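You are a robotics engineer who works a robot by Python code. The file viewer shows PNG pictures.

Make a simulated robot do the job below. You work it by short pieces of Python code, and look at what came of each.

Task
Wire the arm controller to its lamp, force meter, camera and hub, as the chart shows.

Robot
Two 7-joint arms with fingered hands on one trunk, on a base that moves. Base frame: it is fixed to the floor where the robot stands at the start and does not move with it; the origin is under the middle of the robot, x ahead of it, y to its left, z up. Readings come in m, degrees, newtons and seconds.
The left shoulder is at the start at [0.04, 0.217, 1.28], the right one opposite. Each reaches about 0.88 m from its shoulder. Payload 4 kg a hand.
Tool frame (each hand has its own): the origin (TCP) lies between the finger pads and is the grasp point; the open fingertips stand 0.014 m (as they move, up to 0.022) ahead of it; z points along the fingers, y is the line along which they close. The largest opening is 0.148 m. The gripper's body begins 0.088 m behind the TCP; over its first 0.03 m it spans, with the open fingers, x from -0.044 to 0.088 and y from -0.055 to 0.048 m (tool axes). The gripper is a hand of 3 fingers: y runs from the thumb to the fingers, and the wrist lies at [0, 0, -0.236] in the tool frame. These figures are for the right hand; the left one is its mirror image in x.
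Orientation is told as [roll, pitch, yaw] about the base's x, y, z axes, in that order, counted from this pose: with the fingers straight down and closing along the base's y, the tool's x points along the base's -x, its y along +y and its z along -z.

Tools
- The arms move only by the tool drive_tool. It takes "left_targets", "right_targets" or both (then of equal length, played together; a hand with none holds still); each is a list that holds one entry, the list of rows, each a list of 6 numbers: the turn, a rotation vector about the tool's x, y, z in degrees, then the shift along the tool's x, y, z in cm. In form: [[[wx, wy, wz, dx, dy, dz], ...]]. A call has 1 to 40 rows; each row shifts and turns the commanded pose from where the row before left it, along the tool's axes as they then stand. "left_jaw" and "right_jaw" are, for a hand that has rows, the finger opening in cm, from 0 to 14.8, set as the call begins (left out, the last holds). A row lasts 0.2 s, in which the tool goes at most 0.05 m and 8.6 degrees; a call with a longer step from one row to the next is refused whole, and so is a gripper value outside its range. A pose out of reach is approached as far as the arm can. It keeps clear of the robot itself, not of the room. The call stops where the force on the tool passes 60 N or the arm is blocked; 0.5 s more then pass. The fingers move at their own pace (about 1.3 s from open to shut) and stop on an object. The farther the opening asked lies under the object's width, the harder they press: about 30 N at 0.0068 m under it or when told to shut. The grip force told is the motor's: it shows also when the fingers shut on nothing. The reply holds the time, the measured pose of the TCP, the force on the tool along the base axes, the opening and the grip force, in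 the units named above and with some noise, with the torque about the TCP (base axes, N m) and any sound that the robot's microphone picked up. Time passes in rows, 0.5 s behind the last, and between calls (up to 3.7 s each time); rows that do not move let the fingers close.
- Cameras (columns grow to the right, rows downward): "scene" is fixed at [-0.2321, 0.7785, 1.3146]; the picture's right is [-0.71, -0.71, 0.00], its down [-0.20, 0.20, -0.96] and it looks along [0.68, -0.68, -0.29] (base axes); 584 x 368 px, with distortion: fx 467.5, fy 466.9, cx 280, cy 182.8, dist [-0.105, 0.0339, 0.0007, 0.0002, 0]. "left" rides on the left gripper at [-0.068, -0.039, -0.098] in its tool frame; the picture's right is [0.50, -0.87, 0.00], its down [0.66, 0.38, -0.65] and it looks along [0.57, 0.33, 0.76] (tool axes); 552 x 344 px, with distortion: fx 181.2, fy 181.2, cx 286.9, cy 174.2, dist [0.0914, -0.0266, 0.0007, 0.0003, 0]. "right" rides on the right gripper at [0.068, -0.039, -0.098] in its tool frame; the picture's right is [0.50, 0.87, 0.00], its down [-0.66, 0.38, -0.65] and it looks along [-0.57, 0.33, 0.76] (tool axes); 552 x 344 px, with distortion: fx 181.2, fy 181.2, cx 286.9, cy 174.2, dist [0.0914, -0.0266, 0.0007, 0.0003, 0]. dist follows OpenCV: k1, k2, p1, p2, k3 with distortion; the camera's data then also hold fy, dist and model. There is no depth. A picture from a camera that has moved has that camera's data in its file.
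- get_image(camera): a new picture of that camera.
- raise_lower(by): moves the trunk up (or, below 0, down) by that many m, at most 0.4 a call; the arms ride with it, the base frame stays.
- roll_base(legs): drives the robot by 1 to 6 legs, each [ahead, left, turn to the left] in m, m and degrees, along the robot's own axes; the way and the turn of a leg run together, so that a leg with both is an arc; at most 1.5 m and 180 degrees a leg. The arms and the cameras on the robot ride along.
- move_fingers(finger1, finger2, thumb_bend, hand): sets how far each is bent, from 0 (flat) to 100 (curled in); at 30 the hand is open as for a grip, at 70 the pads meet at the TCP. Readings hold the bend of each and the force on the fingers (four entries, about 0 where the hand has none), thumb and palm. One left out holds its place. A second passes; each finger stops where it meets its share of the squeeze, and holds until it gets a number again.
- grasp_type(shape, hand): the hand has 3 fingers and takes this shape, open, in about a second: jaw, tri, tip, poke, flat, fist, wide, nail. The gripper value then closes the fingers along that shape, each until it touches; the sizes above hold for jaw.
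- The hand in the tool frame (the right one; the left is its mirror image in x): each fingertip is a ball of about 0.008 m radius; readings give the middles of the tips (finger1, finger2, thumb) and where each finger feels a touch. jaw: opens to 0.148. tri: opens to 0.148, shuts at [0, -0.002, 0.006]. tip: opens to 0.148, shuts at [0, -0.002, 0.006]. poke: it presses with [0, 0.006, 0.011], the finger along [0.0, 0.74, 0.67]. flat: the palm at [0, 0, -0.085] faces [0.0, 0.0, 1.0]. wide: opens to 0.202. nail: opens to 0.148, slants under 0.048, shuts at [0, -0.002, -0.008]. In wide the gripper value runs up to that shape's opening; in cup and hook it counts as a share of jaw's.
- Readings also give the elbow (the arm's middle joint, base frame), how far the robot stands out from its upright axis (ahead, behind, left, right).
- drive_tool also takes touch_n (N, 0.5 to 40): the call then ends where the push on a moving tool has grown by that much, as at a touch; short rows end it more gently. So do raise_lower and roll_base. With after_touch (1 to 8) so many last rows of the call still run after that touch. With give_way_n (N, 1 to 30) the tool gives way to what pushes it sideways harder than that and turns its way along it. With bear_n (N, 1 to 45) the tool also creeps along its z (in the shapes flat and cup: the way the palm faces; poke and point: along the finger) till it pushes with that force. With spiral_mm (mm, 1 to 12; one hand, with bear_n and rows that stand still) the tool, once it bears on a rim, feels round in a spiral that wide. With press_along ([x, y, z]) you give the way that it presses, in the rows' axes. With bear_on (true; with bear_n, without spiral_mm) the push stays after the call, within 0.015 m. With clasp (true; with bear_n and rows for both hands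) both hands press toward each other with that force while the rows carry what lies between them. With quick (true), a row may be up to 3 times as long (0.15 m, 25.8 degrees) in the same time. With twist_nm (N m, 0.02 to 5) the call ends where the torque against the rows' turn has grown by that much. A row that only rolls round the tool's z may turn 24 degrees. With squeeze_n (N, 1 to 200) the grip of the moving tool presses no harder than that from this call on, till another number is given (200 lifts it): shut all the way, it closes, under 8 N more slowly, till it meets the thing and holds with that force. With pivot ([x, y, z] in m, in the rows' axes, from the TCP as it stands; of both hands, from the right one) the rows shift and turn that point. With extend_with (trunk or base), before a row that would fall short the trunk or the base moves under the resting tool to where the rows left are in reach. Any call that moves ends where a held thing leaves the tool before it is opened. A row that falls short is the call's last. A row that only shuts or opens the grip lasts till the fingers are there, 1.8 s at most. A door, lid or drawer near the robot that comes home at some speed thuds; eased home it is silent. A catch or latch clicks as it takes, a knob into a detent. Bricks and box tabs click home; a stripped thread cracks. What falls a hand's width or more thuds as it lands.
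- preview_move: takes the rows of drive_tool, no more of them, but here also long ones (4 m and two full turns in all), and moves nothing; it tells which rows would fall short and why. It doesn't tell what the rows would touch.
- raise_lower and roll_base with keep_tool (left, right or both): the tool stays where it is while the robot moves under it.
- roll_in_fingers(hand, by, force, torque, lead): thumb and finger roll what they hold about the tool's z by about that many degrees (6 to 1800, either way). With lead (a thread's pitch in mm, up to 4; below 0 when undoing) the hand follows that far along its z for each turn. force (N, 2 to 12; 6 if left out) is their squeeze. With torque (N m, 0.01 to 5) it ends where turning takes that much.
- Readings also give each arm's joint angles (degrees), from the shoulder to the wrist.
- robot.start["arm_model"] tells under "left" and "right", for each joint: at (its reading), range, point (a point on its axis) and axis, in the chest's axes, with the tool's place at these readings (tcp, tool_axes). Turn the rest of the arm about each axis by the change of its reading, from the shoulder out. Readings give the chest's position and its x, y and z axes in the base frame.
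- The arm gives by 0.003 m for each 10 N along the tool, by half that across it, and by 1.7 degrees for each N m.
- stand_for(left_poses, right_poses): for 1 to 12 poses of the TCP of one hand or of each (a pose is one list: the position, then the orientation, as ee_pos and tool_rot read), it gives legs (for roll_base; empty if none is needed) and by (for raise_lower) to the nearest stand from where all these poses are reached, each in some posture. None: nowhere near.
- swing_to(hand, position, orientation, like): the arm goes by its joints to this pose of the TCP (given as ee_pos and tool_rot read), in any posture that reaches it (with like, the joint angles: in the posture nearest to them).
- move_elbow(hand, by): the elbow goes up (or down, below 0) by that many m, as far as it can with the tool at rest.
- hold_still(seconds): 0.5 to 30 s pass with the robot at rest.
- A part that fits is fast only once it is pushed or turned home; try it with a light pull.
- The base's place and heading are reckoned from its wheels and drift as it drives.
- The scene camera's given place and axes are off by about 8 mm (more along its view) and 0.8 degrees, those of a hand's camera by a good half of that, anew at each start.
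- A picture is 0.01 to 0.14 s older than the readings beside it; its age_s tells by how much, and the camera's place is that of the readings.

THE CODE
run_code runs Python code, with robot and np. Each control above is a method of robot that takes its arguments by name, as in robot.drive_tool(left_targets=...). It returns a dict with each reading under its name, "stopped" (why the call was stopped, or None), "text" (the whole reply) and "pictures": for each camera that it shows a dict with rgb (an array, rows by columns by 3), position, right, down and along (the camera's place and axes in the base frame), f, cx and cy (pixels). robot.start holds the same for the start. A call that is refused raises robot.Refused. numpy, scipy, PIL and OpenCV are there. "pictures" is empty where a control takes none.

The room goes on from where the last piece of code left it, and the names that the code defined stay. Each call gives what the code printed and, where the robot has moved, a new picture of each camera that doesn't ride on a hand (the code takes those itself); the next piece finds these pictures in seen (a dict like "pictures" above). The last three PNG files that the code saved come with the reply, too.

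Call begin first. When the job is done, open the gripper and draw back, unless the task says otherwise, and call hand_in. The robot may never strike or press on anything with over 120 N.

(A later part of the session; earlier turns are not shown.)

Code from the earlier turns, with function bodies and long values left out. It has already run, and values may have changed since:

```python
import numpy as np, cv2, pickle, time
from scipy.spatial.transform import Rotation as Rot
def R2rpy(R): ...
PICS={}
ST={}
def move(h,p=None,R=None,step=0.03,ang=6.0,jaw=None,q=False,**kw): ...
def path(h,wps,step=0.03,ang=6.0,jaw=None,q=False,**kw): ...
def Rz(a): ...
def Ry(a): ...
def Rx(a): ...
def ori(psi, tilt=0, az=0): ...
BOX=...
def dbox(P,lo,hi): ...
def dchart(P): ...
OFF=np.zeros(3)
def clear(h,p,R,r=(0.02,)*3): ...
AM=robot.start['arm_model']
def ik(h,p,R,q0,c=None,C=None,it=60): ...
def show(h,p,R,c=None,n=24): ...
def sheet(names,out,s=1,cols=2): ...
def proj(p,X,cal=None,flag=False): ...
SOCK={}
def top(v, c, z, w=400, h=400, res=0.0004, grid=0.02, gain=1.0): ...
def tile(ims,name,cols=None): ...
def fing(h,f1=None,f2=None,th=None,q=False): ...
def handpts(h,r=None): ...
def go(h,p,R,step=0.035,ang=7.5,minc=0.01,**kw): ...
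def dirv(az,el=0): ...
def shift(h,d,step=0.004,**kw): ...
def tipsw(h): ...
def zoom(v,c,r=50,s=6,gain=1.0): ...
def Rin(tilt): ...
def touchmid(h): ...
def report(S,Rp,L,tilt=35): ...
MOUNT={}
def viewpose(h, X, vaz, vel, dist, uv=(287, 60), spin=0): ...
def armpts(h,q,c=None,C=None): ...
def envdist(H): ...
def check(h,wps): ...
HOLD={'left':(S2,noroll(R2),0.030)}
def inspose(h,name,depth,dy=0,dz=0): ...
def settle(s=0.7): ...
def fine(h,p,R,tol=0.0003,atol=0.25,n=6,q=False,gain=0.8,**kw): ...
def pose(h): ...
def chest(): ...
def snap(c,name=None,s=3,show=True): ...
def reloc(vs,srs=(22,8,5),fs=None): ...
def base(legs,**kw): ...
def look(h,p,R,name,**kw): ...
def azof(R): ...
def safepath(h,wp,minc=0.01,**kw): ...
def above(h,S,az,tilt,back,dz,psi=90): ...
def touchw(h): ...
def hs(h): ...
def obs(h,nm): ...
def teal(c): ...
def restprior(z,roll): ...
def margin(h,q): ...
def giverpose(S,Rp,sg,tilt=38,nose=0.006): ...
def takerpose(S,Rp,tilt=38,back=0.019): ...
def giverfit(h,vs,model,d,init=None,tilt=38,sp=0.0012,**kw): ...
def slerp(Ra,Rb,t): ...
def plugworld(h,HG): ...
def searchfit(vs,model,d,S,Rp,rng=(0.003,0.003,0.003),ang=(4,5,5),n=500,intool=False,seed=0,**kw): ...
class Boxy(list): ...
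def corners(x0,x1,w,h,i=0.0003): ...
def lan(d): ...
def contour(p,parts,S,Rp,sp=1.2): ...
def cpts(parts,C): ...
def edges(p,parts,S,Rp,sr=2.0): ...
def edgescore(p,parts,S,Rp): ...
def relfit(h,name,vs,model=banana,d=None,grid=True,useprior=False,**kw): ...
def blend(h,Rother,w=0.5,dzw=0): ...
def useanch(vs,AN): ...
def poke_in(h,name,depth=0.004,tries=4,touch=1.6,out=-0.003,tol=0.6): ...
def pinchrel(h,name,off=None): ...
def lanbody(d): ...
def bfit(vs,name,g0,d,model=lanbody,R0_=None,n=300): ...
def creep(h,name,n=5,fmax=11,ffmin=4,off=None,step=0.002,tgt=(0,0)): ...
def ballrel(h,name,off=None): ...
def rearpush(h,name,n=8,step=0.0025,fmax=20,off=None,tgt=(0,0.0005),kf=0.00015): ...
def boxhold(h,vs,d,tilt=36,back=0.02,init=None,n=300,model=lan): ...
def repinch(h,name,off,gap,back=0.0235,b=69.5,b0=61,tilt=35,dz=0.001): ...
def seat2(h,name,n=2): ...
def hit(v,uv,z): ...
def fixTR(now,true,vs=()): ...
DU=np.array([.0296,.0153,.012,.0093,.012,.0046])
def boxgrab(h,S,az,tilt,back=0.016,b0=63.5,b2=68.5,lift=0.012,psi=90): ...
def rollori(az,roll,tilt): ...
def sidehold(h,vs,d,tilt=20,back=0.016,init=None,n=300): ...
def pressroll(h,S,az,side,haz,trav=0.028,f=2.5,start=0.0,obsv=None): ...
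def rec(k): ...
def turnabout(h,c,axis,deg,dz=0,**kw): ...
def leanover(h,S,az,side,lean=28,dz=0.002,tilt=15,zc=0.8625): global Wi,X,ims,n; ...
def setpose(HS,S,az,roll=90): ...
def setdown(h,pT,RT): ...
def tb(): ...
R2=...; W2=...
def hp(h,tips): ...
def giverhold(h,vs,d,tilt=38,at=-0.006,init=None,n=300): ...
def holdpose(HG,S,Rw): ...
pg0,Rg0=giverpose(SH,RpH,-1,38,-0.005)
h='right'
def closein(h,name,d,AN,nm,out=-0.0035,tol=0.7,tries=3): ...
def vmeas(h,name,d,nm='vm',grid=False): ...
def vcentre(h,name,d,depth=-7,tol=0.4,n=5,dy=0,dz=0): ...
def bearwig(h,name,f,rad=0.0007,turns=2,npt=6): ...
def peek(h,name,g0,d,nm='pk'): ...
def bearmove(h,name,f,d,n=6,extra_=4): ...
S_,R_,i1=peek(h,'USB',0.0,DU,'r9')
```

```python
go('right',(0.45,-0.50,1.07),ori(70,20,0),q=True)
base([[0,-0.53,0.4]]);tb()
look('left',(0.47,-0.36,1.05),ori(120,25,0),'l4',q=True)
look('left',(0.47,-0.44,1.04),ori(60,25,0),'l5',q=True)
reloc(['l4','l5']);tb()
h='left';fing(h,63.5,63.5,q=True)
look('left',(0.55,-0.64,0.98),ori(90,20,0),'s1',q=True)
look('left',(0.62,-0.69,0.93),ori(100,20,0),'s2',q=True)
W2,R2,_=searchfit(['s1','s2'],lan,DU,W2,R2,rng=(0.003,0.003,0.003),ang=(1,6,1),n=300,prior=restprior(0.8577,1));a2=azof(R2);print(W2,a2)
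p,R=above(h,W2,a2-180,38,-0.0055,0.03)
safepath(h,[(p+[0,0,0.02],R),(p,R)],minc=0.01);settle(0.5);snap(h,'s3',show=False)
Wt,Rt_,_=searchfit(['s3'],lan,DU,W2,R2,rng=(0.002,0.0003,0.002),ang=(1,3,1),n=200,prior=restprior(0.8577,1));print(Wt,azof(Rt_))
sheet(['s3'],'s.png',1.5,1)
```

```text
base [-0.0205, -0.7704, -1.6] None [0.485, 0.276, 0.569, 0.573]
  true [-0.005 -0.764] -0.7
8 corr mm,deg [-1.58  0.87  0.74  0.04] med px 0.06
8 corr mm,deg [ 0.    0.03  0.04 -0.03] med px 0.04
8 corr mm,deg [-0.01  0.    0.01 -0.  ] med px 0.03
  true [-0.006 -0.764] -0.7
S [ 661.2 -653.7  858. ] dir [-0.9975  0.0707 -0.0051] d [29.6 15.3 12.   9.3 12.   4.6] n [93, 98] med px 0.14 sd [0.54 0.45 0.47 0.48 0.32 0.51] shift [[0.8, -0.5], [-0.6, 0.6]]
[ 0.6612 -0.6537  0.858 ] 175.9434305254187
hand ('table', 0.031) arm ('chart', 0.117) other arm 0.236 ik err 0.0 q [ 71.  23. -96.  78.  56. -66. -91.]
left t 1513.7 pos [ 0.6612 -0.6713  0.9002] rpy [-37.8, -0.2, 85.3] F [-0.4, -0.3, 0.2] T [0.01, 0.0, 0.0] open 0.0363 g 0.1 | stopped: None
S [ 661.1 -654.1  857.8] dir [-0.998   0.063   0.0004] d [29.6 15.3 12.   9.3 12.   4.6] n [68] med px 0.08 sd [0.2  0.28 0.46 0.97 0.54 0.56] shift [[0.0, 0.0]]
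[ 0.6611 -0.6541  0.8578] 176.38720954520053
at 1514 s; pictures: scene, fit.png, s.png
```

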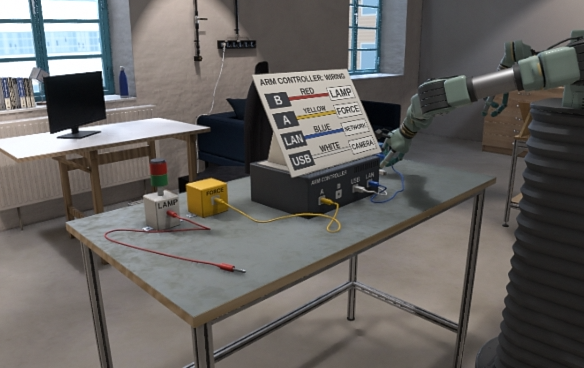

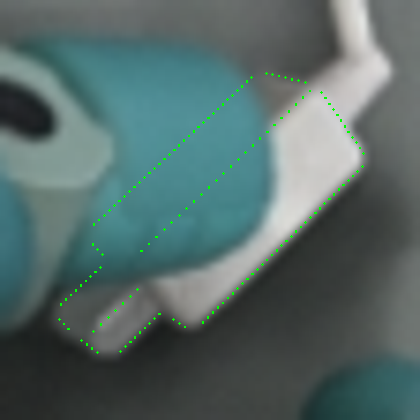

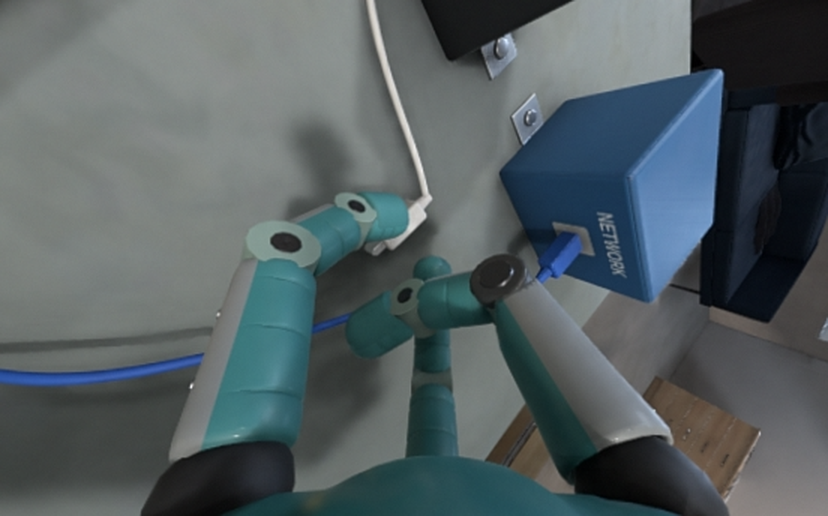

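```python
W2=(W2+Wt)/2
boxgrab(h,W2,a2-180,38,back=-0.0058,b2=68.6)
snap(h,'s4',show=False);HG=giverhold(h,['s4'],DU)
if min(ST[h+'_finger forces'][:2])>6.5:
    SH=np.array([0.485,-0.58,0.99]);RpH=Rz(66)@Rx(5)
    opts=[holdpose(HG,SH,RpH@Rx(a)) for a in(0,180)]
    pg,Rg=min(opts,key=lambda o:Rot.from_matrix(o[1].T@Rg0).magnitude())
    t,R=pose(h)
    wp=[(t+[-0.01,0.005,0.035],R),((0.57,-0.62,0.96),slerp(R,Rg,0.25)),((0.51,-0.60,0.985),slerp(R,Rg,0.65)),(pg,Rg)]
    safepath(h,wp,minc=0.012,step=0.012,ang=4);settle(0.5);hs(h)
    snap(h,'s5',show=False);HG=giverhold(h,['s5'],DU,init=HG)
    sheet(['s5'],'s.png',1.5,1)
```

```text
>> ['stopped in row 8 (left hand): the force on the tool changed by as much as was asked; the commanded pose now li']
down err [-1. -0.  1.] tips z [0.8597 0.8611] F [0.15, 0.26, 0.95] ff [0.8, 0.3, 0.1]
  >> ['stopped in row 1 (left hand): the held thing left the tool; the commanded pose is now the measured one']
tips z [0.8595 0.8607] off [-0.8  0.1  0.6]
  ff [6.9, 6.9] bend [68.0, 68.0] tips [[-11.4, 4.7, 6.4], [11.8, 4.9, 5.5]] touch [[-5.5, 5.1, 5.4], [7.3, 5.8, 5.8]] sep 12.8 z [0.8629, 0.8622] F [-0.2, -0.1, -0.1]
  ff [7.4, 7.4] bend [68.0, 67.0] tips [[-9.8, 6.2, 6.3], [13.1, 5.8, 5.5]] touch [[-5.1, 6.5, 4.7], [6.9, 6.5, 6.4]] sep 12.1 z [0.8764, 0.8751] F [0.1, -0.1, 0.1]
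S [-0.4 12.1  2.5] dir [-0.0077  0.79   -0.6131] d [29.6 15.3 12.   9.3 12.   4.6] n [107] med px 0.12 sd [0.55 0.39 0.73 0.86 1.01 1.86] shift [[-0.0, -0.0]]
pinch [-6.3  0.9 -1.4] vs nominal [ 5.4 -0.4 -0.2]
hand ('table', 0.021) arm ('table', 0.079) other arm 0.271 ik err 0.0002 q [  74.   58. -129.   97. -107.  -59.  -67.]
left t 1531.8 pos [ 0.4619 -0.5965  0.9882] rpy [-163.7, -89.3, 101.3] F [0.3, -0.3, -0.1] T [0.0, -0.02, 0.0] open 0.0352 g 7.1 | stopped: None
  ff [7.3, 7.5] bend [68.0, 67.0] tips [[-9.8, 6.2, 6.3], [13.1, 5.8, 5.5]] touch [[-4.6, 5.7, 5.4], [8.1, 6.0, 5.6]] sep 12.7 z [0.9941, 0.9814] F [-0.9, 0.6, -0.1]
S [ 1.2 13.9  2.3] dir [-0.0474  0.7722 -0.6336] d [29.6 15.3 12.   9.3 12.   4.6] n [108] med px 0.21 sd [0.47 0.34 0.68 0.93 0.83 1.09] shift [[-0.0, 0.0]]
pinch [-8.3  2.7  0. ] vs nominal [-3.8 -2.7  1.4]
at 1532 s; pictures: scene, fit.png, s.png
```

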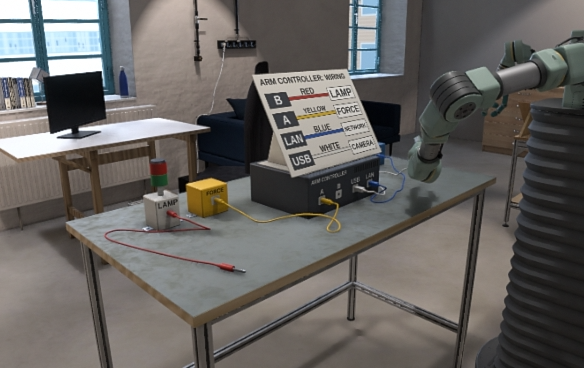

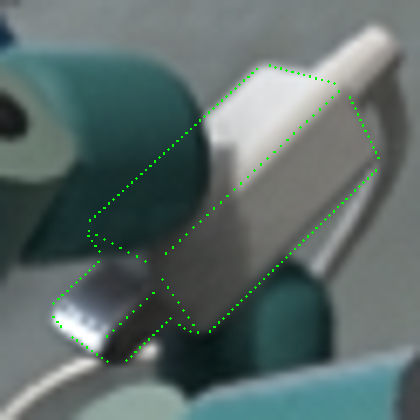

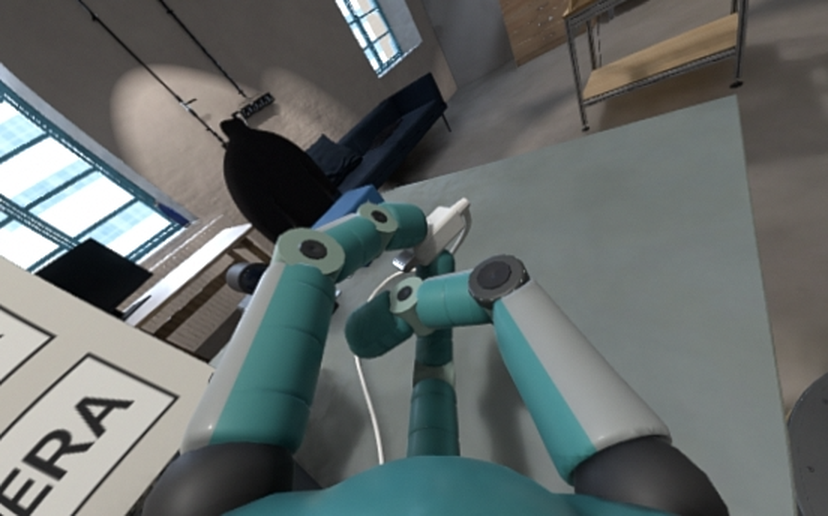

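```python
Sw,Rw=plugworld('left',HG);print(Sw,Rot.from_matrix(Rw).as_euler('xyz',degrees=True))
fing('right',62,62,q=True)
pt,Rt=takerpose(Sw,Rw,38,0.023)
up=Rw[:,2]*0.04-Rw[:,0]*0.012
wp=[((0.47,-0.82,1.09),slerp(pose('right')[1],Rt,0.5)),(pt+up+[0,-0.05,0.03],Rt),(pt+up,Rt)]
safepath('right',wp,minc=0.012);settle(0.5)
snap('right','s6',show=False);snap('left','s7',show=False)
S2,R2_,_=searchfit(['s6','s7'],lan,DU,Sw,Rw,rng=(0.002,0.002,0.002),ang=(4,3,3),n=300,shs=1.5);print((S2-Sw)@Rw*1000,Rot.from_matrix(Rw.T@R2_).as_euler('xyz',degrees=True))
Sw=(Sw+S2)/2;Rw=slerp(Rw,R2_,0.5)
pt,Rt=takerpose(Sw,Rw,38,0.023)
r=path('right',[(pt+Rw[:,2]*0.015-Rw[:,0]*0.005,Rt),(pt,Rt)],step=0.003,touch_n=2.5,q=True);print(r['stopped']);settle(0.5)
hs('left');hs('right')
snap('right','s8',show=False);snap('left','s9',show=False)
S0_,R0f=Sw.copy(),Rw.copy()
S4,R4,_=searchfit(['s8'],lan,DU,Sw+Rw[:,0]*0.001,Rw,rng=(0.003,0.002,0.002),ang=(2,2,2),n=400,prior=lambda S,R:np.r_[(S-S0_)/0.002,Rot.from_matrix(R0f.T@R).as_rotvec(degrees=True)/2]);print((S4-Sw)@Rw*1000,Rot.from_matrix(Rw.T@R4).as_euler('xyz',degrees=True))
print('right tips in plug frame',((tipsw('right')[:2]-S4)@Rw*1000).round(1))
tile([zoom(v,proj(PICS[v],Sw-Rw[:,0]*0.018),r=45,s=6,gain=1.2) for v in('s8','s9')],'z.png')
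```

```text
[ 0.4841 -0.5778  0.9883] [-4.198  -2.1449 67.8405]
hand ('chart', 0.161) arm ('table', 0.201) other arm 0.028 ik err 0.0001 q [  60.    7.  -65.  105.   77.  -93. -138.]
right t 1538.3 pos [ 0.4617 -0.6232  1.0372] rpy [-40.0, 4.1, 157.2] F [0.4, -0.3, -0.1] T [-0.01, 0.01, 0.01] open 0.0363 g 0.1 | stopped: None
S [ 485.5 -578.   987.3] dir [0.4082 0.9128 0.0098] d [29.6 15.3 12.   9.3 12.   4.6] n [42, 109] med px 0.14 sd [0.82 0.86 0.92 1.01 0.45 0.56] shift [[-0.9, 0.9], [-0.5, -0.2]]
[ 0.2137 -1.2597 -1.0988] [ 2.4536  1.7169 -1.8145]
None
  ff [7.3, 7.6] bend [68.0, 67.0] tips [[-9.8, 6.2, 6.3], [13.1, 5.8, 5.5]] touch [[-4.2, 5.7, 5.3], [7.7, 6.3, 6.0]] sep 11.9 z [0.9934, 0.9815] F [0.2, -0.2, -0.9]
  ff [0.1, 0.0] bend [62.0, 62.0] tips [[20.0, 11.4, 6.2], [-19.3, 10.6, 6.3]] touch None sep None z [None, None] F [-0.8, -0.6, 0.6]
S [ 484.4 -577.7  988.1] dir [ 0.4029  0.9151 -0.0134] d [29.6 15.3 12.   9.3 12.   4.6] n [95] med px 0.12 sd [0.25 0.37 0.66 1.08 0.92 0.73] shift [[-0.0, 0.0]]
[0.0671 0.3964 0.3445] [ 1.0252  2.1613 -0.5184]
right tips in plug frame [[-27.4 -19.4  -4.3]
 [-26.7  19.9  -4.2]]
at 1543 s; pictures: scene, fit.png, z.png
```

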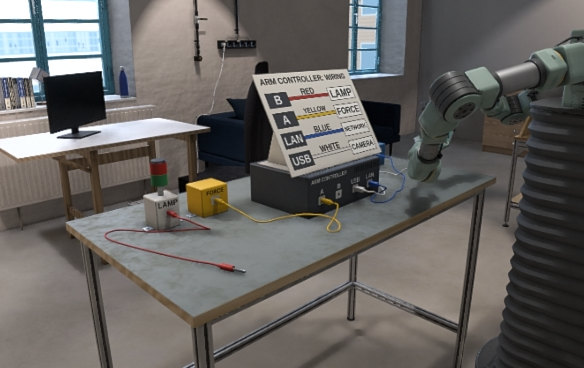

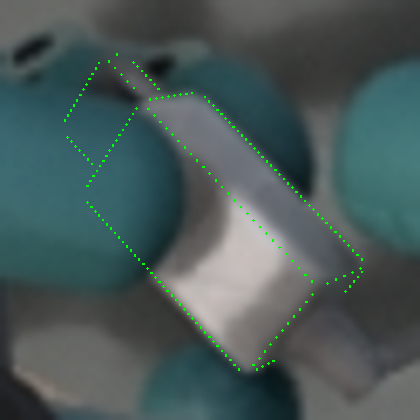

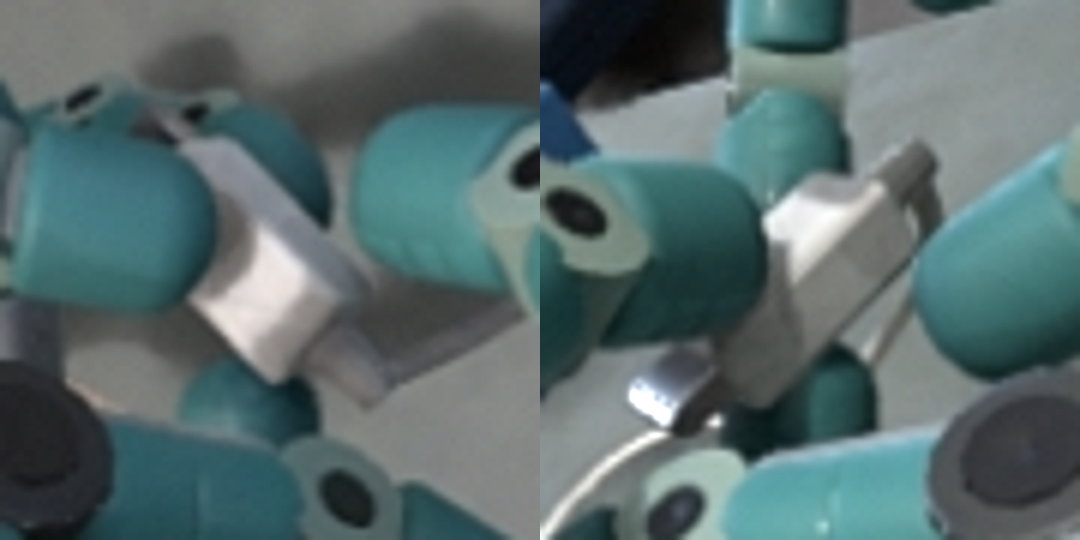

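```python
pt,Rt=takerpose(S4,Rw,38,0.0235);pt=pt+Rw[:,2]*0.0005
fine('right',pt,Rt,tol=0.0009,atol=1,n=4,touch_n=2.5)
fing('right',67.4,67.4,q=True);settle(0.5);hs('right');hs('left')
print('touch in plug frame',((np.array(touchw('right')[:2])-S4)@Rw*1000).round(1))
if min(ST['right_finger forces'][:2])>5:
    fing('right',72,72,q=True);settle(0.5);hs('right');hs('left')
snap('right','s10',show=False);snap('left','s11',show=False)
tile([zoom(v,proj(PICS[v],Sw-Rw[:,0]*0.018),r=45,s=6,gain=1.2) for v in('s10','s11')],'z.png')
```

```text
fine [np.float64(3.2), np.float64(1.2), np.float64(2.3), np.float64(0.4)] err mm [ 0.01 -0.23  0.32] deg 0.57
  ff [9.0, 8.7] bend [66.0, 66.0] tips [[12.9, 7.5, 7.2], [-13.2, 5.9, 7.3]] touch [[7.9, 6.5, 7.2], [-8.0, 6.6, 7.2]] sep 15.9 z [0.9896, 0.9888] F [0.1, -2.1, -0.9]
  ff [8.4, 7.4] bend [68.0, 67.0] tips [[-9.8, 6.2, 6.3], [13.1, 5.8, 5.5]] touch [[-4.4, 6.3, 5.6], [7.2, 5.9, 5.9]] sep 11.6 z [0.9945, 0.9829] F [-0.5, 1.5, 0.6]
touch in plug frame [[-24.1  -6.2   1.8]
 [-24.2   9.6   1.8]]
  ff [7.8, 7.6] bend [66.0, 66.0] tips [[14.1, 2.9, 8.2], [-13.3, 4.6, 7.9]] touch [[8.3, 3.5, 8.1], [-8.6, 4.1, 7.7]] sep 16.9 z [0.9895, 0.9887] F [1.0, 1.5, -0.2]
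  ff [4.0, 1.9] bend [70.0, 64.0] tips [[-7.7, 9.5, 3.6], [17.7, 7.9, 6.5]] touch [[-1.0, 7.7, 5.0], [12.2, 9.0, 5.0]] sep 13.3 z [0.992, 0.9788] F [-1.1, -2.5, 2.5]
at 1552 s; pictures: scene, z.png
```

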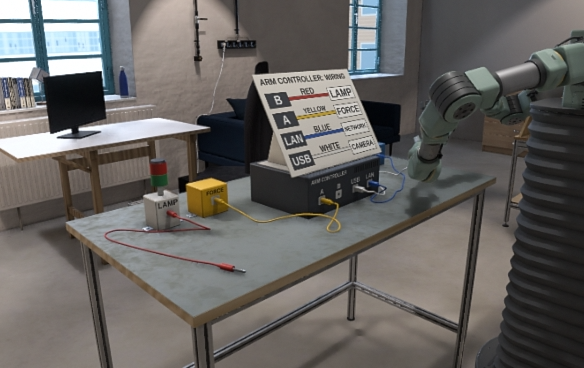

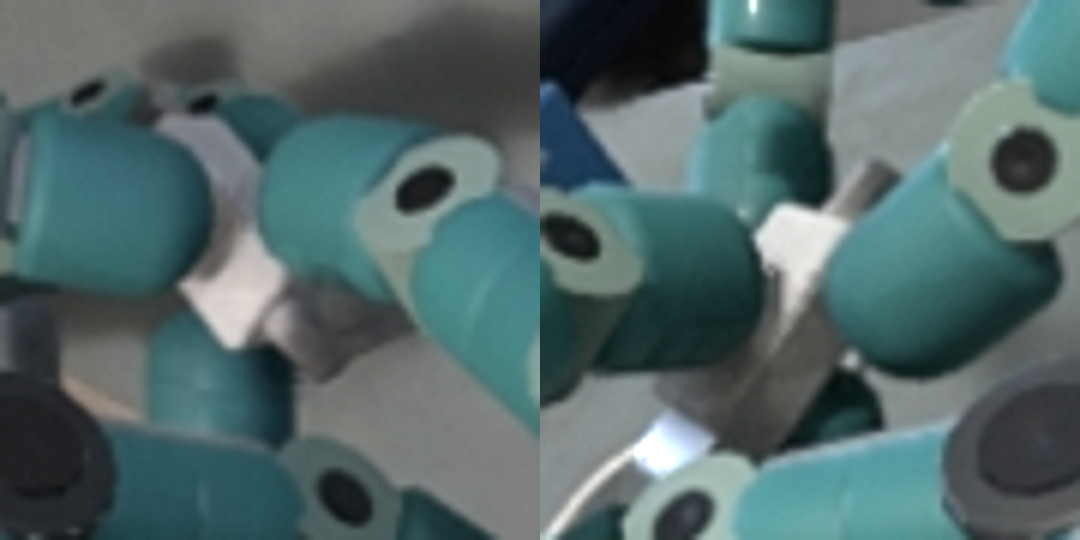

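```python
fing('left',60,60,q=True);hs('right')
t,R=pose('left');d=-R[:,2]*0.7+Rw[:,0]*0.5
move('left',t+d*0.04,R,step=0.006,q=True);move('left',t+d*0.07,R,step=0.012,q=True);settle(0.5);hs('right')
h='right';vs=obs(h,'t3')
Gp=touchmid(h);R0i=Rin(38)@Ry(12);S0i=Gp+R0i[:,0]*0.024-R0i[:,2]*0.001
pr=lambda S,R:np.r_[(R.T@(Gp-S))[1]/0.001,(R.T@(Gp-S))[2]/0.004]
S_,Rp_,_=searchfit(vs,lan,DU,S0i,R0i,rng=(0.004,0.002,0.003),ang=(6,10,5),n=800,intool=True,prior=pr,shs=1.5)
report(S_,Rp_,DU[3],38);print('pinch',(Rp_.T@(Gp-S_)*1000).round(1));HOLD[h]=HOLD[h+'0']=(S_,Rp_,DU[3])
sheet(vs,'s.png',1.5)
```

```text
ff [8.2, 8.3] bend [66.0, 66.0] tips [[14.1, 2.9, 8.2], [-13.3, 4.6, 7.9]] touch [[7.1, 3.1, 7.7], [-8.2, 3.9, 8.0]] sep 15.3 z [0.9908, 0.9894] F [-0.1, -0.6, -0.5]
  ff [8.4, 8.3] bend [66.0, 66.0] tips [[14.1, 2.9, 8.2], [-13.3, 4.6, 7.9]] touch [[7.6, 2.6, 8.2], [-8.3, 4.0, 7.7]] sep 16.0 z [0.9907, 0.9895] F [-0.3, 0.3, -0.4]
S [ -1.4 -16.1  24.9] dir [-0.0437 -0.7668  0.6404] d [29.6 15.3 12.   9.3 12.   4.6] n [104, 92] med px 0.13 sd [0.7  0.94 0.77 0.83 0.39 0.51] shift [[-0.6, 0.8], [0.2, 0.7]]
tip(tool) mm [ -1.8 -23.2  30.9] roll 0.0 pitch-up -1.9 yaw 2.5
pinch [-25.8   0.1   0.6]
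at 1558 s; pictures: scene, fit.png, s.png
```

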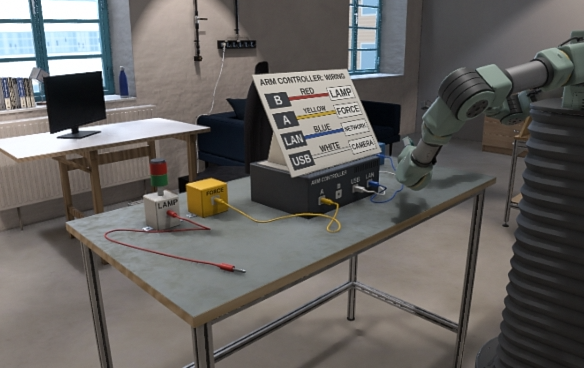

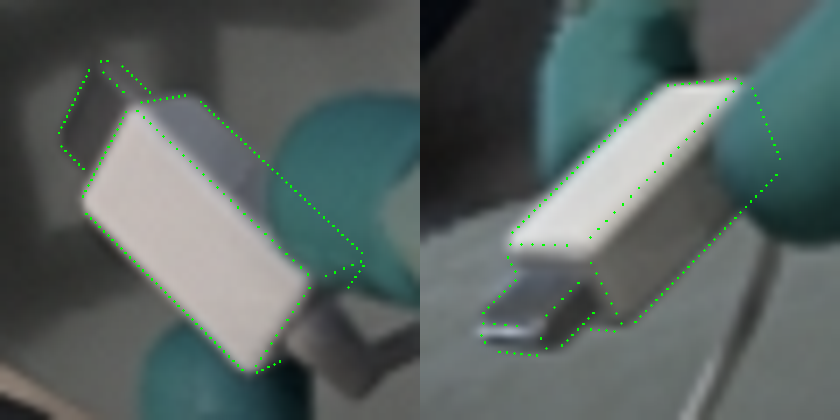

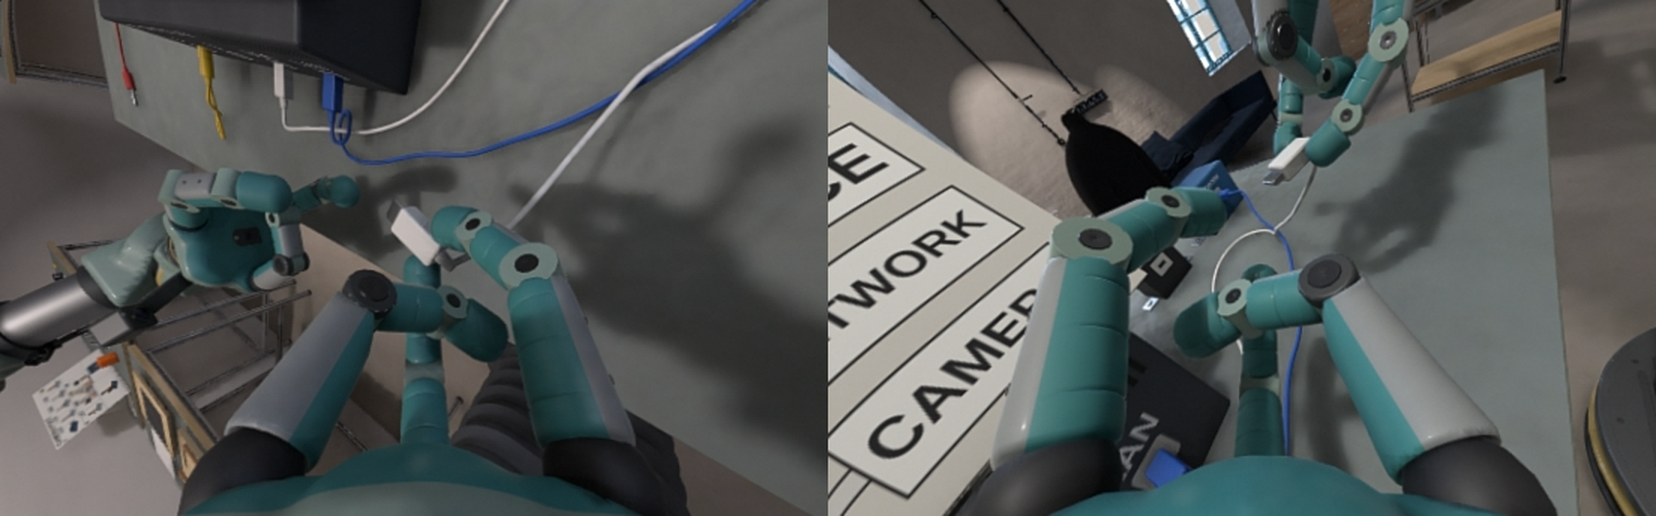

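```python
print(pose('left')); print(pose('right')); tb()
```

```text
(array([ 0.4617, -0.5046,  0.9911]), array([[ 0.0027,  0.88  ,  0.4749],
       [-0.0119,  0.4749, -0.88  ],
       [-0.9999, -0.0033,  0.0118]]))
(array([ 0.4748, -0.5981,  0.9984]), array([[ 0.9179, -0.2815,  0.2795],
       [-0.3943, -0.7249,  0.5649],
       [ 0.0436, -0.6287, -0.7764]]))
  true [-0.006 -0.761] -0.7
at 1558 s; pictures: none, as the robot has not moved
```

```python
t,R=pose('left');Rl1=ori(120,25,0)
wp=[(t+[-0.01,0.05,0.02],R),((0.44,-0.42,1.04),slerp(R,Rl1,0.5)),((0.45,-0.36,1.05),Rl1)]
check('left',wp)
safepath('left',wp)
hs('right')
snap('left','l0');snap('right','r0');snap('scene','s0')
```

```text
hand ('nplug', 0.059) arm ('yloop', 0.082) other arm 0.08 ik err 0.0001 q [ 101.   80. -105.  123.   93.  -80.  -79.]
hand ('nplug', 0.059) arm ('yloop', 0.082) other arm 0.08 ik err 0.0001 q [ 101.   80. -105.  123.   93.  -80.  -79.]
left t 1565.0 pos [ 0.4438 -0.3749  1.0506] rpy [-22.2, 12.2, 116.8] F [0.7, 0.6, 0.2] T [0.03, -0.02, -0.03] open 0.0367 g 0.1 | stopped: None
  ff [8.3, 8.3] bend [66.0, 66.0] tips [[14.1, 2.9, 8.2], [-13.3, 4.6, 7.9]] touch [[7.6, 2.6, 8.0], [-7.8, 4.0, 8.0]] sep 15.5 z [0.9909, 0.9893] F [-0.4, 0.1, -0.9]
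at 1565 s; pictures: scene, l0.png, r0.png, s0.png
```

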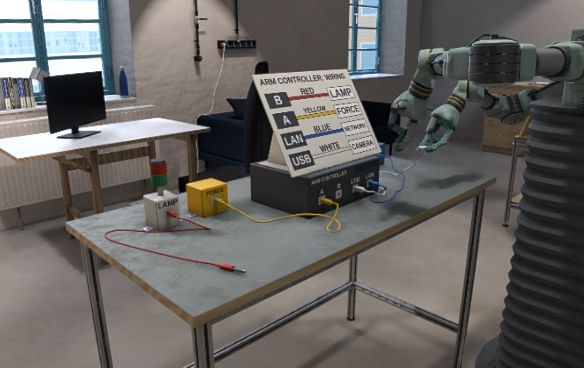

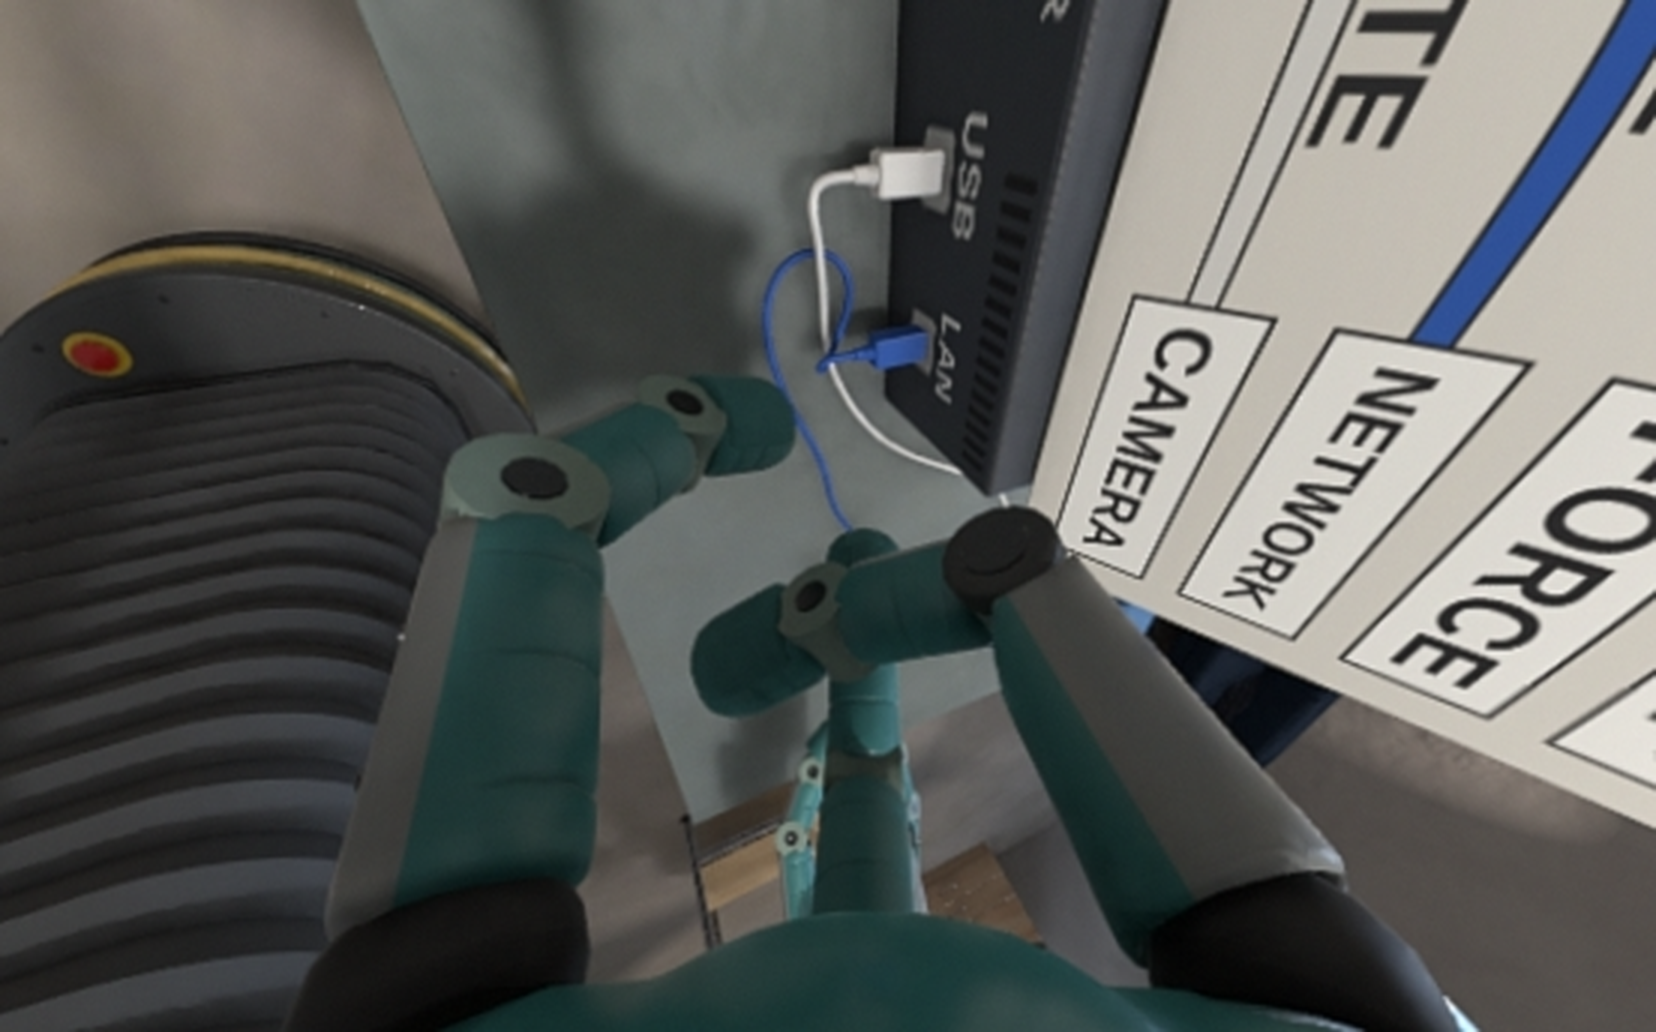

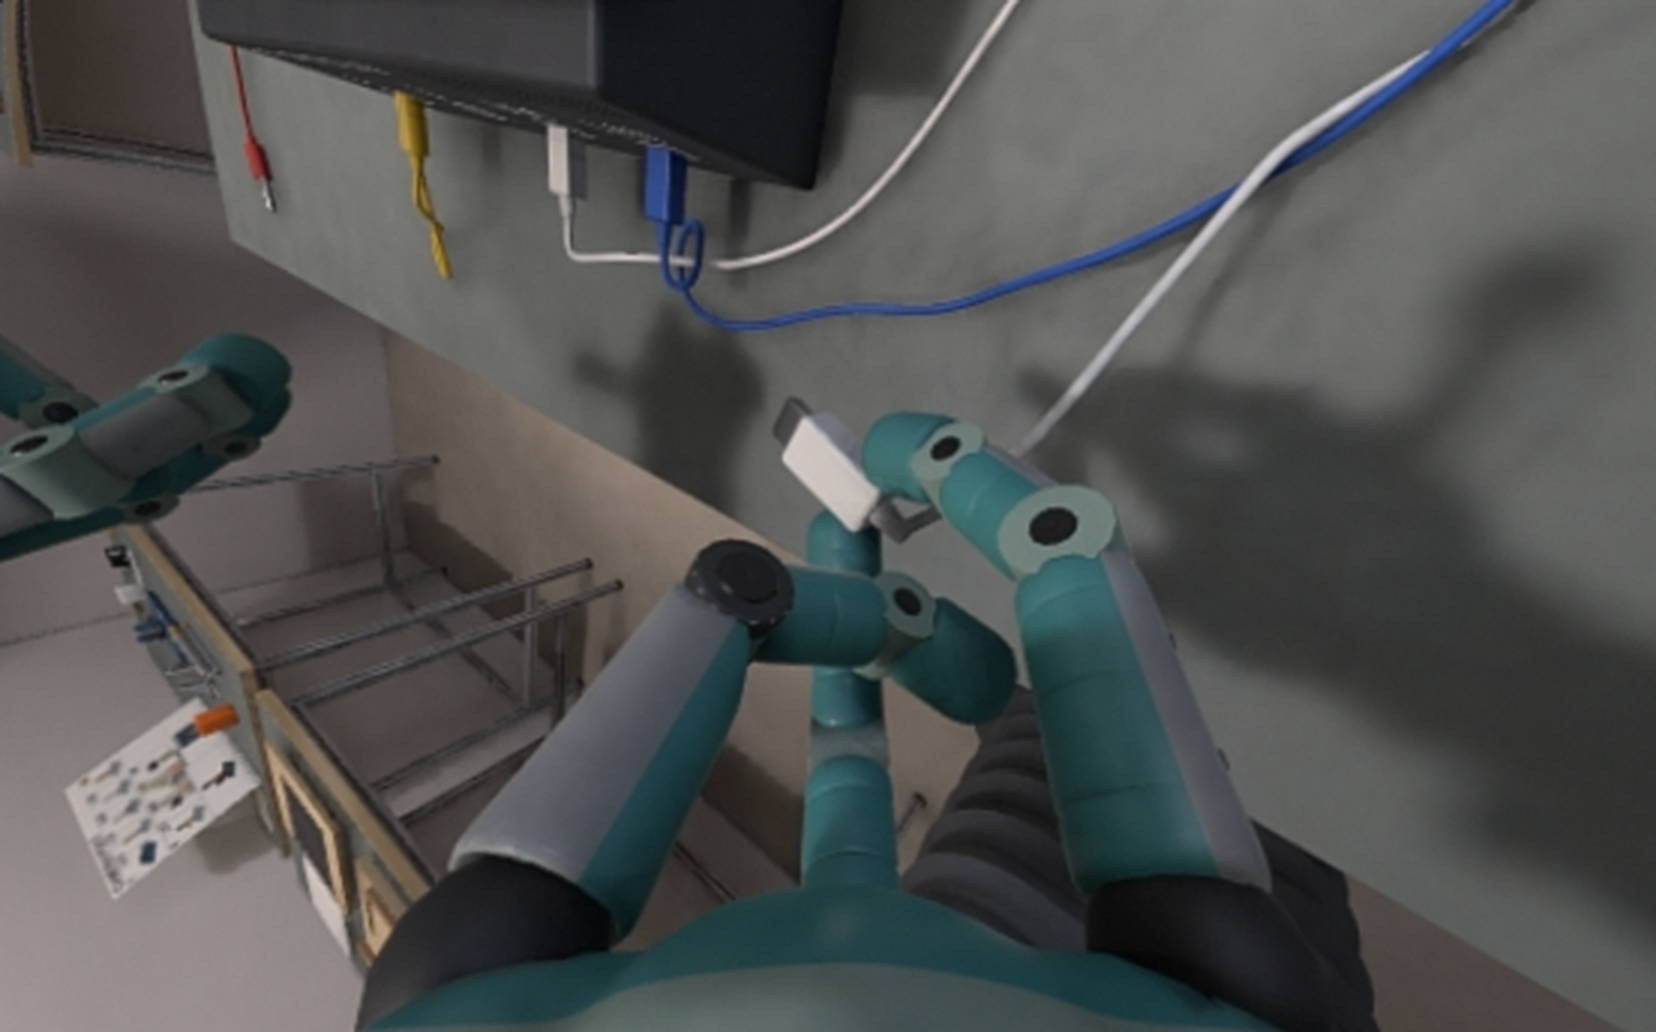

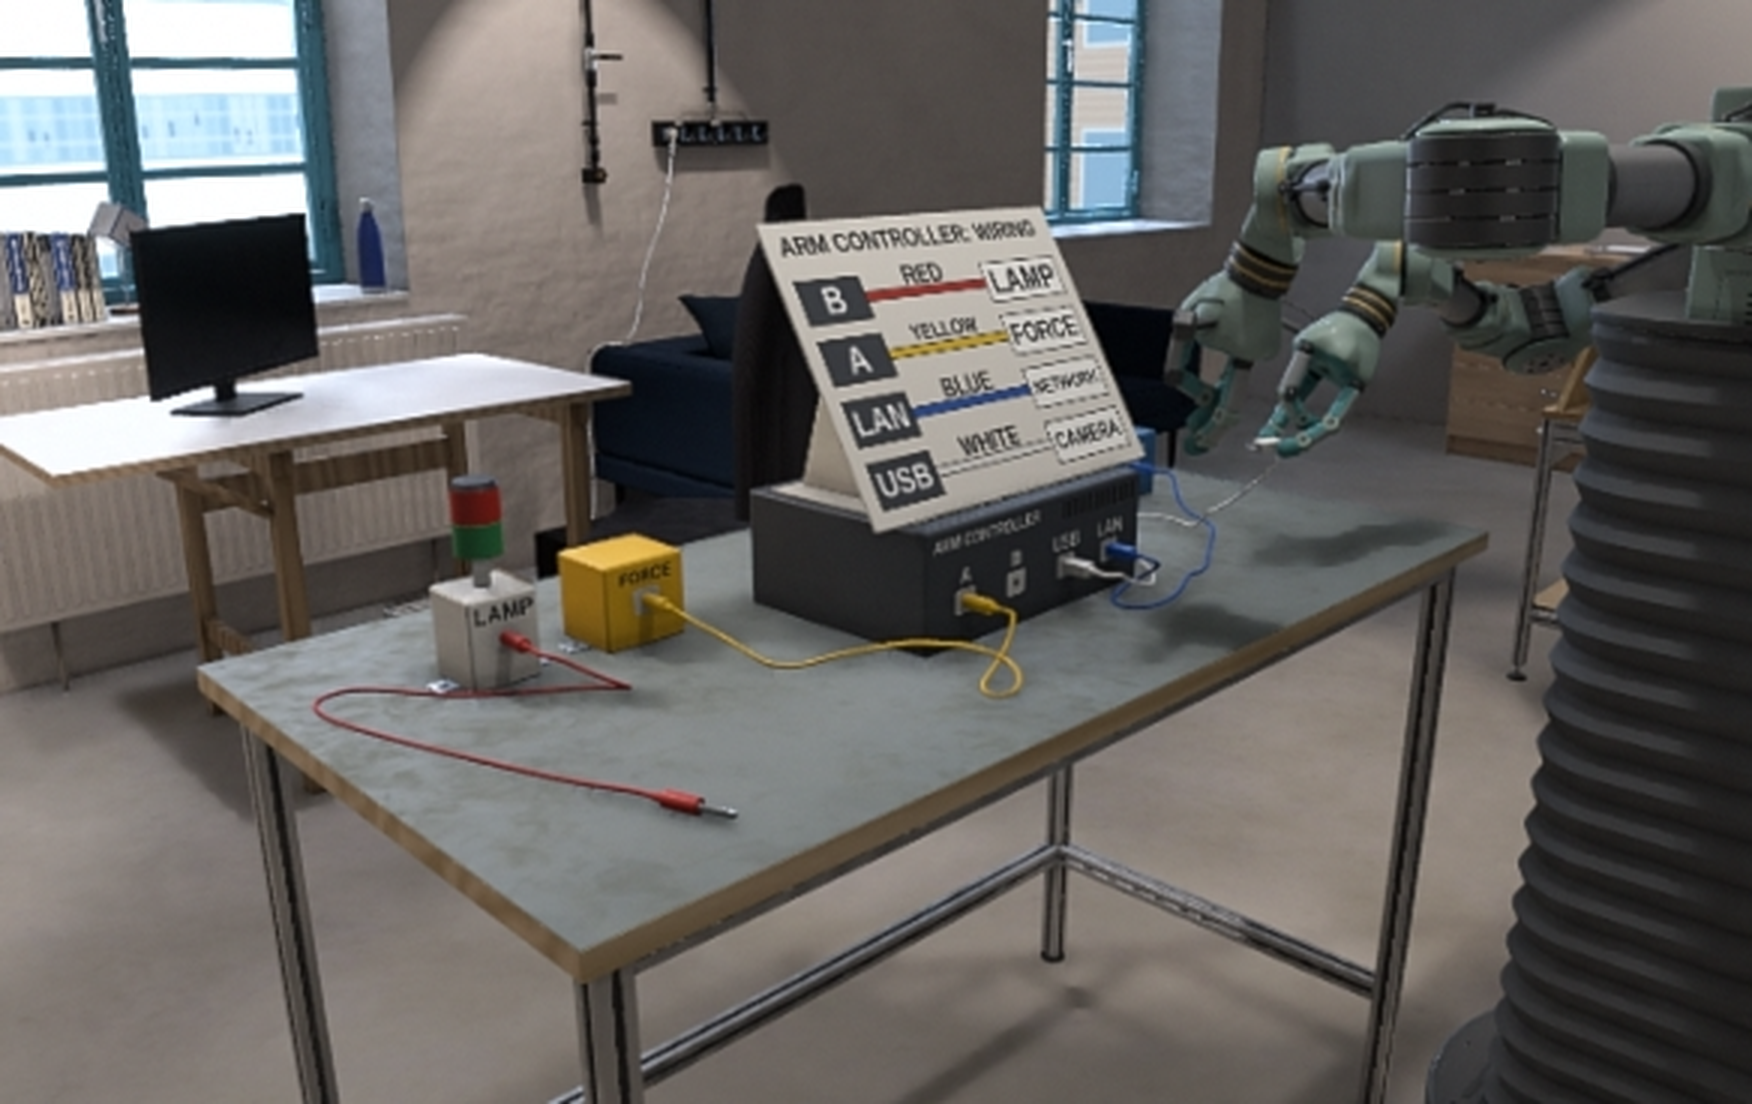

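```python
h='right';name='CAM'
for dp in (-0.06,-0.025,0,0.012):
    p,R=inspose(h,name,dp);print(dp,p.round(3),R2rpy(R).round(1),clear(h,p,R,None))
    H=handpts(h,None);P=H[:,:3]@R.T+p-OFF
    print({k:round((dbox(P,*v)-H[:,3]).min(),3) for k,v in BOX.items() if k in('ctrl','cam','hub','hplug','table')},round((dchart(P)-H[:,3]).min(),3))
print(OFF)
```

```text
-0.06 [ 0.66  -0.577  0.904] [-39.9  -0.1  86. ] ('chart', np.float64(0.032))
{'table': np.float64(0.037), 'ctrl': np.float64(0.065), 'cam': np.float64(0.086), 'hub': np.float64(0.122), 'hplug': np.float64(0.132)} 0.032
-0.025 [ 0.695 -0.578  0.904] [-39.9  -0.1  86. ] ('chart', np.float64(0.0317))
{'table': np.float64(0.037), 'ctrl': np.float64(0.066), 'cam': np.float64(0.051), 'hub': np.float64(0.1), 'hplug': np.float64(0.116)} 0.032
0 [ 0.72  -0.579  0.904] [-39.9  -0.1  86. ] ('cam', np.float64(0.0262))
{'table': np.float64(0.037), 'ctrl': np.float64(0.067), 'cam': np.float64(0.026), 'hub': np.float64(0.088), 'hplug': np.float64(0.108)} 0.032
0.012 [ 0.732 -0.579  0.904] [-39.9  -0.1  86. ] ('cam', np.float64(0.0142))
{'table': np.float64(0.037), 'ctrl': np.float64(0.067), 'cam': np.float64(0.014), 'hub': np.float64(0.08), 'hplug': np.float64(0.105)} 0.032
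[0. 0. 0.]
at 1565 s; pictures: none, as the robot has not moved
```

```python
p,R=inspose(h,name,0.012)
c,C=chest();print(c)
for by in (-0.76,-0.68,-0.6,-0.52):
    cc=np.array([c[0],by,c[2]]);print('base y',by);show(h,p,R,c=cc)
print('cam dir', (SOCK[name]-(inspose(h,name,-0.007)[0]+R@MOUNT[h][0])).round(3))
```

```text
[-0.0062 -0.76    1.2815]
base y -0.76
right [ 0.7323 -0.5789  0.9035] 0
base y -0.68
right [ 0.7323 -0.5789  0.9035] 0
base y -0.6
right [ 0.7323 -0.5789  0.9035] 19
    9 [  80.  -14. -134.   29. -112.   45.   60.] [ 0.37 -0.71  1.2 ]
    9 [  80.  -14. -134.   29. -112.   45.   60.] [ 0.37 -0.71  1.2 ]
    13 [  70.  -10.  -89.   29.   56.  -59. -102.] [ 0.36 -0.72  1.16]
    13 [  72.  -10.  -99.   29.   63.  -57. -100.] [ 0.36 -0.72  1.17]
base y -0.52
right [ 0.7323 -0.5789  0.9035] 19
    18 [  84.    0. -129.   49. -128.   45.   70.] [ 0.39 -0.71  1.23]
    18 [  84.    0. -129.   49. -128.   45.   70.] [ 0.39 -0.71  1.23]
    28 [ 69.   5. -86.  49.  54. -64. -98.] [ 0.37 -0.74  1.15]
    28 [  75.    5. -104.   49.   63.  -57.  -92.] [ 0.38 -0.74  1.18]
cam dir [ 0.086  0.073 -0.114]
at 1565 s; pictures: none, as the robot has not moved
```

```python
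print(ST['stands out'])
def losclear(o,X,spheres,skip=0.004):
    d=X-o;L=np.linalg.norm(d);d/=L;s=np.clip((spheres[:,:3]-o)@d,0,L-skip);return (np.linalg.norm(o+s[:,None]*d-spheres[:,:3],axis=1)-spheres[:,3]).min()
def search2(by,X,pr,Rr,qr,bx=-0.006):
    cc=np.array([bx,by,c[2]]);qr,e,_=ik('right',pr,Rr,qr,cc,np.eye(3))
    H=handpts('right');B=np.vstack([np.c_[H[:,:3]@Rr.T+pr,H[:,3]],armpts('right',qr,cc,np.eye(3))])
    HL=handpts('left');out=[];rg=np.array(AM['left']['range'])
    for va in (-45,-35,-28,-22,-16,-8,0,8):
     for ve in (0,8,15,22,30,40):
      for di in (0.14,0.18,0.22,0.26,0.30,0.34):
        o=X-dirv(va,-ve)*di;ls=losclear(o,X,B)
        if ls<0.002: continue
        seg=o+np.linspace(0,0.9,20)[:,None]*(X-o)
        if dbox(seg,*BOX['ctrl']).min()<0.003 or dchart(seg).min()<0.003: continue
        for sp in range(-180,180,20):
         for uv in ((287,50),(200,70),(370,70),(120,90),(450,90),(90,170),(480,170)):
            p,R=viewpose('left',X,va,ve,di,uv,sp);A=np.c_[HL[:,:3]@R.T+p,HL[:,3]]
            ce=envdist(A)[1]
            if ce<0.02: continue
            hd=(np.linalg.norm(A[:,None,:3]-B[None,:,:3],axis=2)-A[:,3][:,None]-B[:,3][None]).min()
            if hd<0.025: continue
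            out.append((di,va,ve,sp,uv,round(ls,3),ce,round(hd,3),p,R))
    out.sort(key=lambda x:x[0]);res=[]
    for x in out[:400]:
        for q0 in ([70,60,-100,100,-100,-60,-50],[90,70,-100,110,90,-70,-70],[60,30,-60,90,0,-50,0]):
            q,e,el=ik('left',x[8],x[9],q0,cc,np.eye(3),it=30);m=np.minimum(q-rg[:,0],rg[:,1]-q).min()
            if e>1e-3 or m<6: continue
            A=armpts('left',q,cc,np.eye(3));ca=envdist(A)[1];hd=(np.linalg.norm(A[:,None,:3]-B[None,:,:3],axis=2)-A[:,3][:,None]-B[:,3][None]).min()
            if ca>0.02 and hd>0.02: res.append(x+(q,ca,hd));break
        if len(res)>=14: break
    for x in res: print(x[:8],x[8].round(3),R2rpy(x[9]).round(),x[10].round(),x[11],round(x[12],3))
    return res
pr,Rr=inspose(h,name,0.0)
import time;t0=time.time()
RES=search2(-0.56,SOCK['CAM']+[-0.003,0,0],pr,Rr,[70,0,-88,40,55,-60,-100]);print(time.time()-t0)
```

```text
[0.553, 0.276, 0.643, 0.285]
(0.26, -16, 15, -80, (287, 50), np.float64(0.002), 0.036, np.float64(0.027)) [ 0.593 -0.599  0.924] [-76.  17.  85.] [ 34.   9. -70.  89. -18. -71. -65.] 0.07 0.079
(0.26, -16, 15, -60, (287, 50), np.float64(0.002), 0.024, np.float64(0.043)) [ 0.59  -0.591  0.904] [-79.  -3.  79.] [ 35.  11. -75.  86. -23. -69. -76.] 0.042 0.107
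(0.26, -8, 8, -100, (287, 50), np.float64(0.003), 0.027, np.float64(0.033)) [ 0.598 -0.621  0.928] [-79.  37.  96.] [ 30.  -1. -64.  79. -31. -73. -40.] 0.055 0.073
(0.26, 0, 0, -140, (370, 70), np.float64(0.005), 0.024, np.float64(0.032)) [ 0.6   -0.645  0.916] [-17.  67. 151.] [ 29.  -2. -54.  84. -13. -66. -22.] 0.091 0.034
(0.26, 8, 15, -80, (287, 50), np.float64(0.004), 0.036, np.float64(0.05)) [ 0.615 -0.663  0.924] [-76.  17. 109.] [  50.  -17.  -91.   51.    7. -102.  -28.] 0.069 0.032
(0.26, 8, 15, -60, (287, 50), np.float64(0.004), 0.024, np.float64(0.055)) [ 0.609 -0.657  0.904] [-79.  -3. 103.] [  50.  -16.  -98.   49.    9. -101.  -41.] 0.04 0.056
(0.3, -16, 15, -100, (287, 50), np.float64(0.002), 0.061, np.float64(0.03)) [ 0.562 -0.59   0.956] [-71.  35.  93.] [ 30.  10. -64. 102. -11. -78. -55.] 0.115 0.077
(0.3, -16, 15, -80, (287, 50), np.float64(0.002), 0.047, np.float64(0.047)) [ 0.556 -0.589  0.934] [-76.  17.  85.] [ 31.  12. -70.  99. -16. -77. -67.] 0.09 0.1
(0.3, -16, 15, -80, (370, 70), np.float64(0.002), 0.023, np.float64(0.047)) [ 0.548 -0.573  0.901] [-55.  11.  98.] [ 29.   5. -59.  98.   9. -97. -76.] 0.119 0.05
(0.3, -16, 15, -60, (287, 50), np.float64(0.002), 0.034, np.float64(0.064)) [ 0.553 -0.58   0.914] [-79.  -3.  79.] [ 32.  15. -75.  96. -21. -75. -78.] 0.065 0.127
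(0.3, -16, 22, -60, (287, 50), np.float64(0.004), 0.063, np.float64(0.04)) [ 0.556 -0.581  0.937] [-72.  -3.  79.] [ 36.  15. -73. 102.  -5. -82. -86.] 0.108 0.089
(0.3, -16, 22, -60, (370, 70), np.float64(0.004), 0.036, np.float64(0.038)) [ 0.55  -0.554  0.912] [-56.  -9.  92.] [  32.    5.  -62.   98.   13. -107.  -89.] 0.125 0.039
(0.3, -16, 22, -40, (287, 50), np.float64(0.004), 0.033, np.float64(0.05)) [ 0.554 -0.565  0.921] [-72. -22.  72.] [ 38.  19. -80. 101.  -8. -79. -98.] 0.088 0.116
(0.3, -16, 22, -40, (200, 70), np.float64(0.004), 0.048, np.float64(0.031)) [ 0.553 -0.593  0.95 ] [-91. -21.  63.] [ 41.  23. -87.  95. -42. -58. -81.] 0.045 0.149
4.814608573913574
at 1565 s; pictures: none, as the robot has not moved
```

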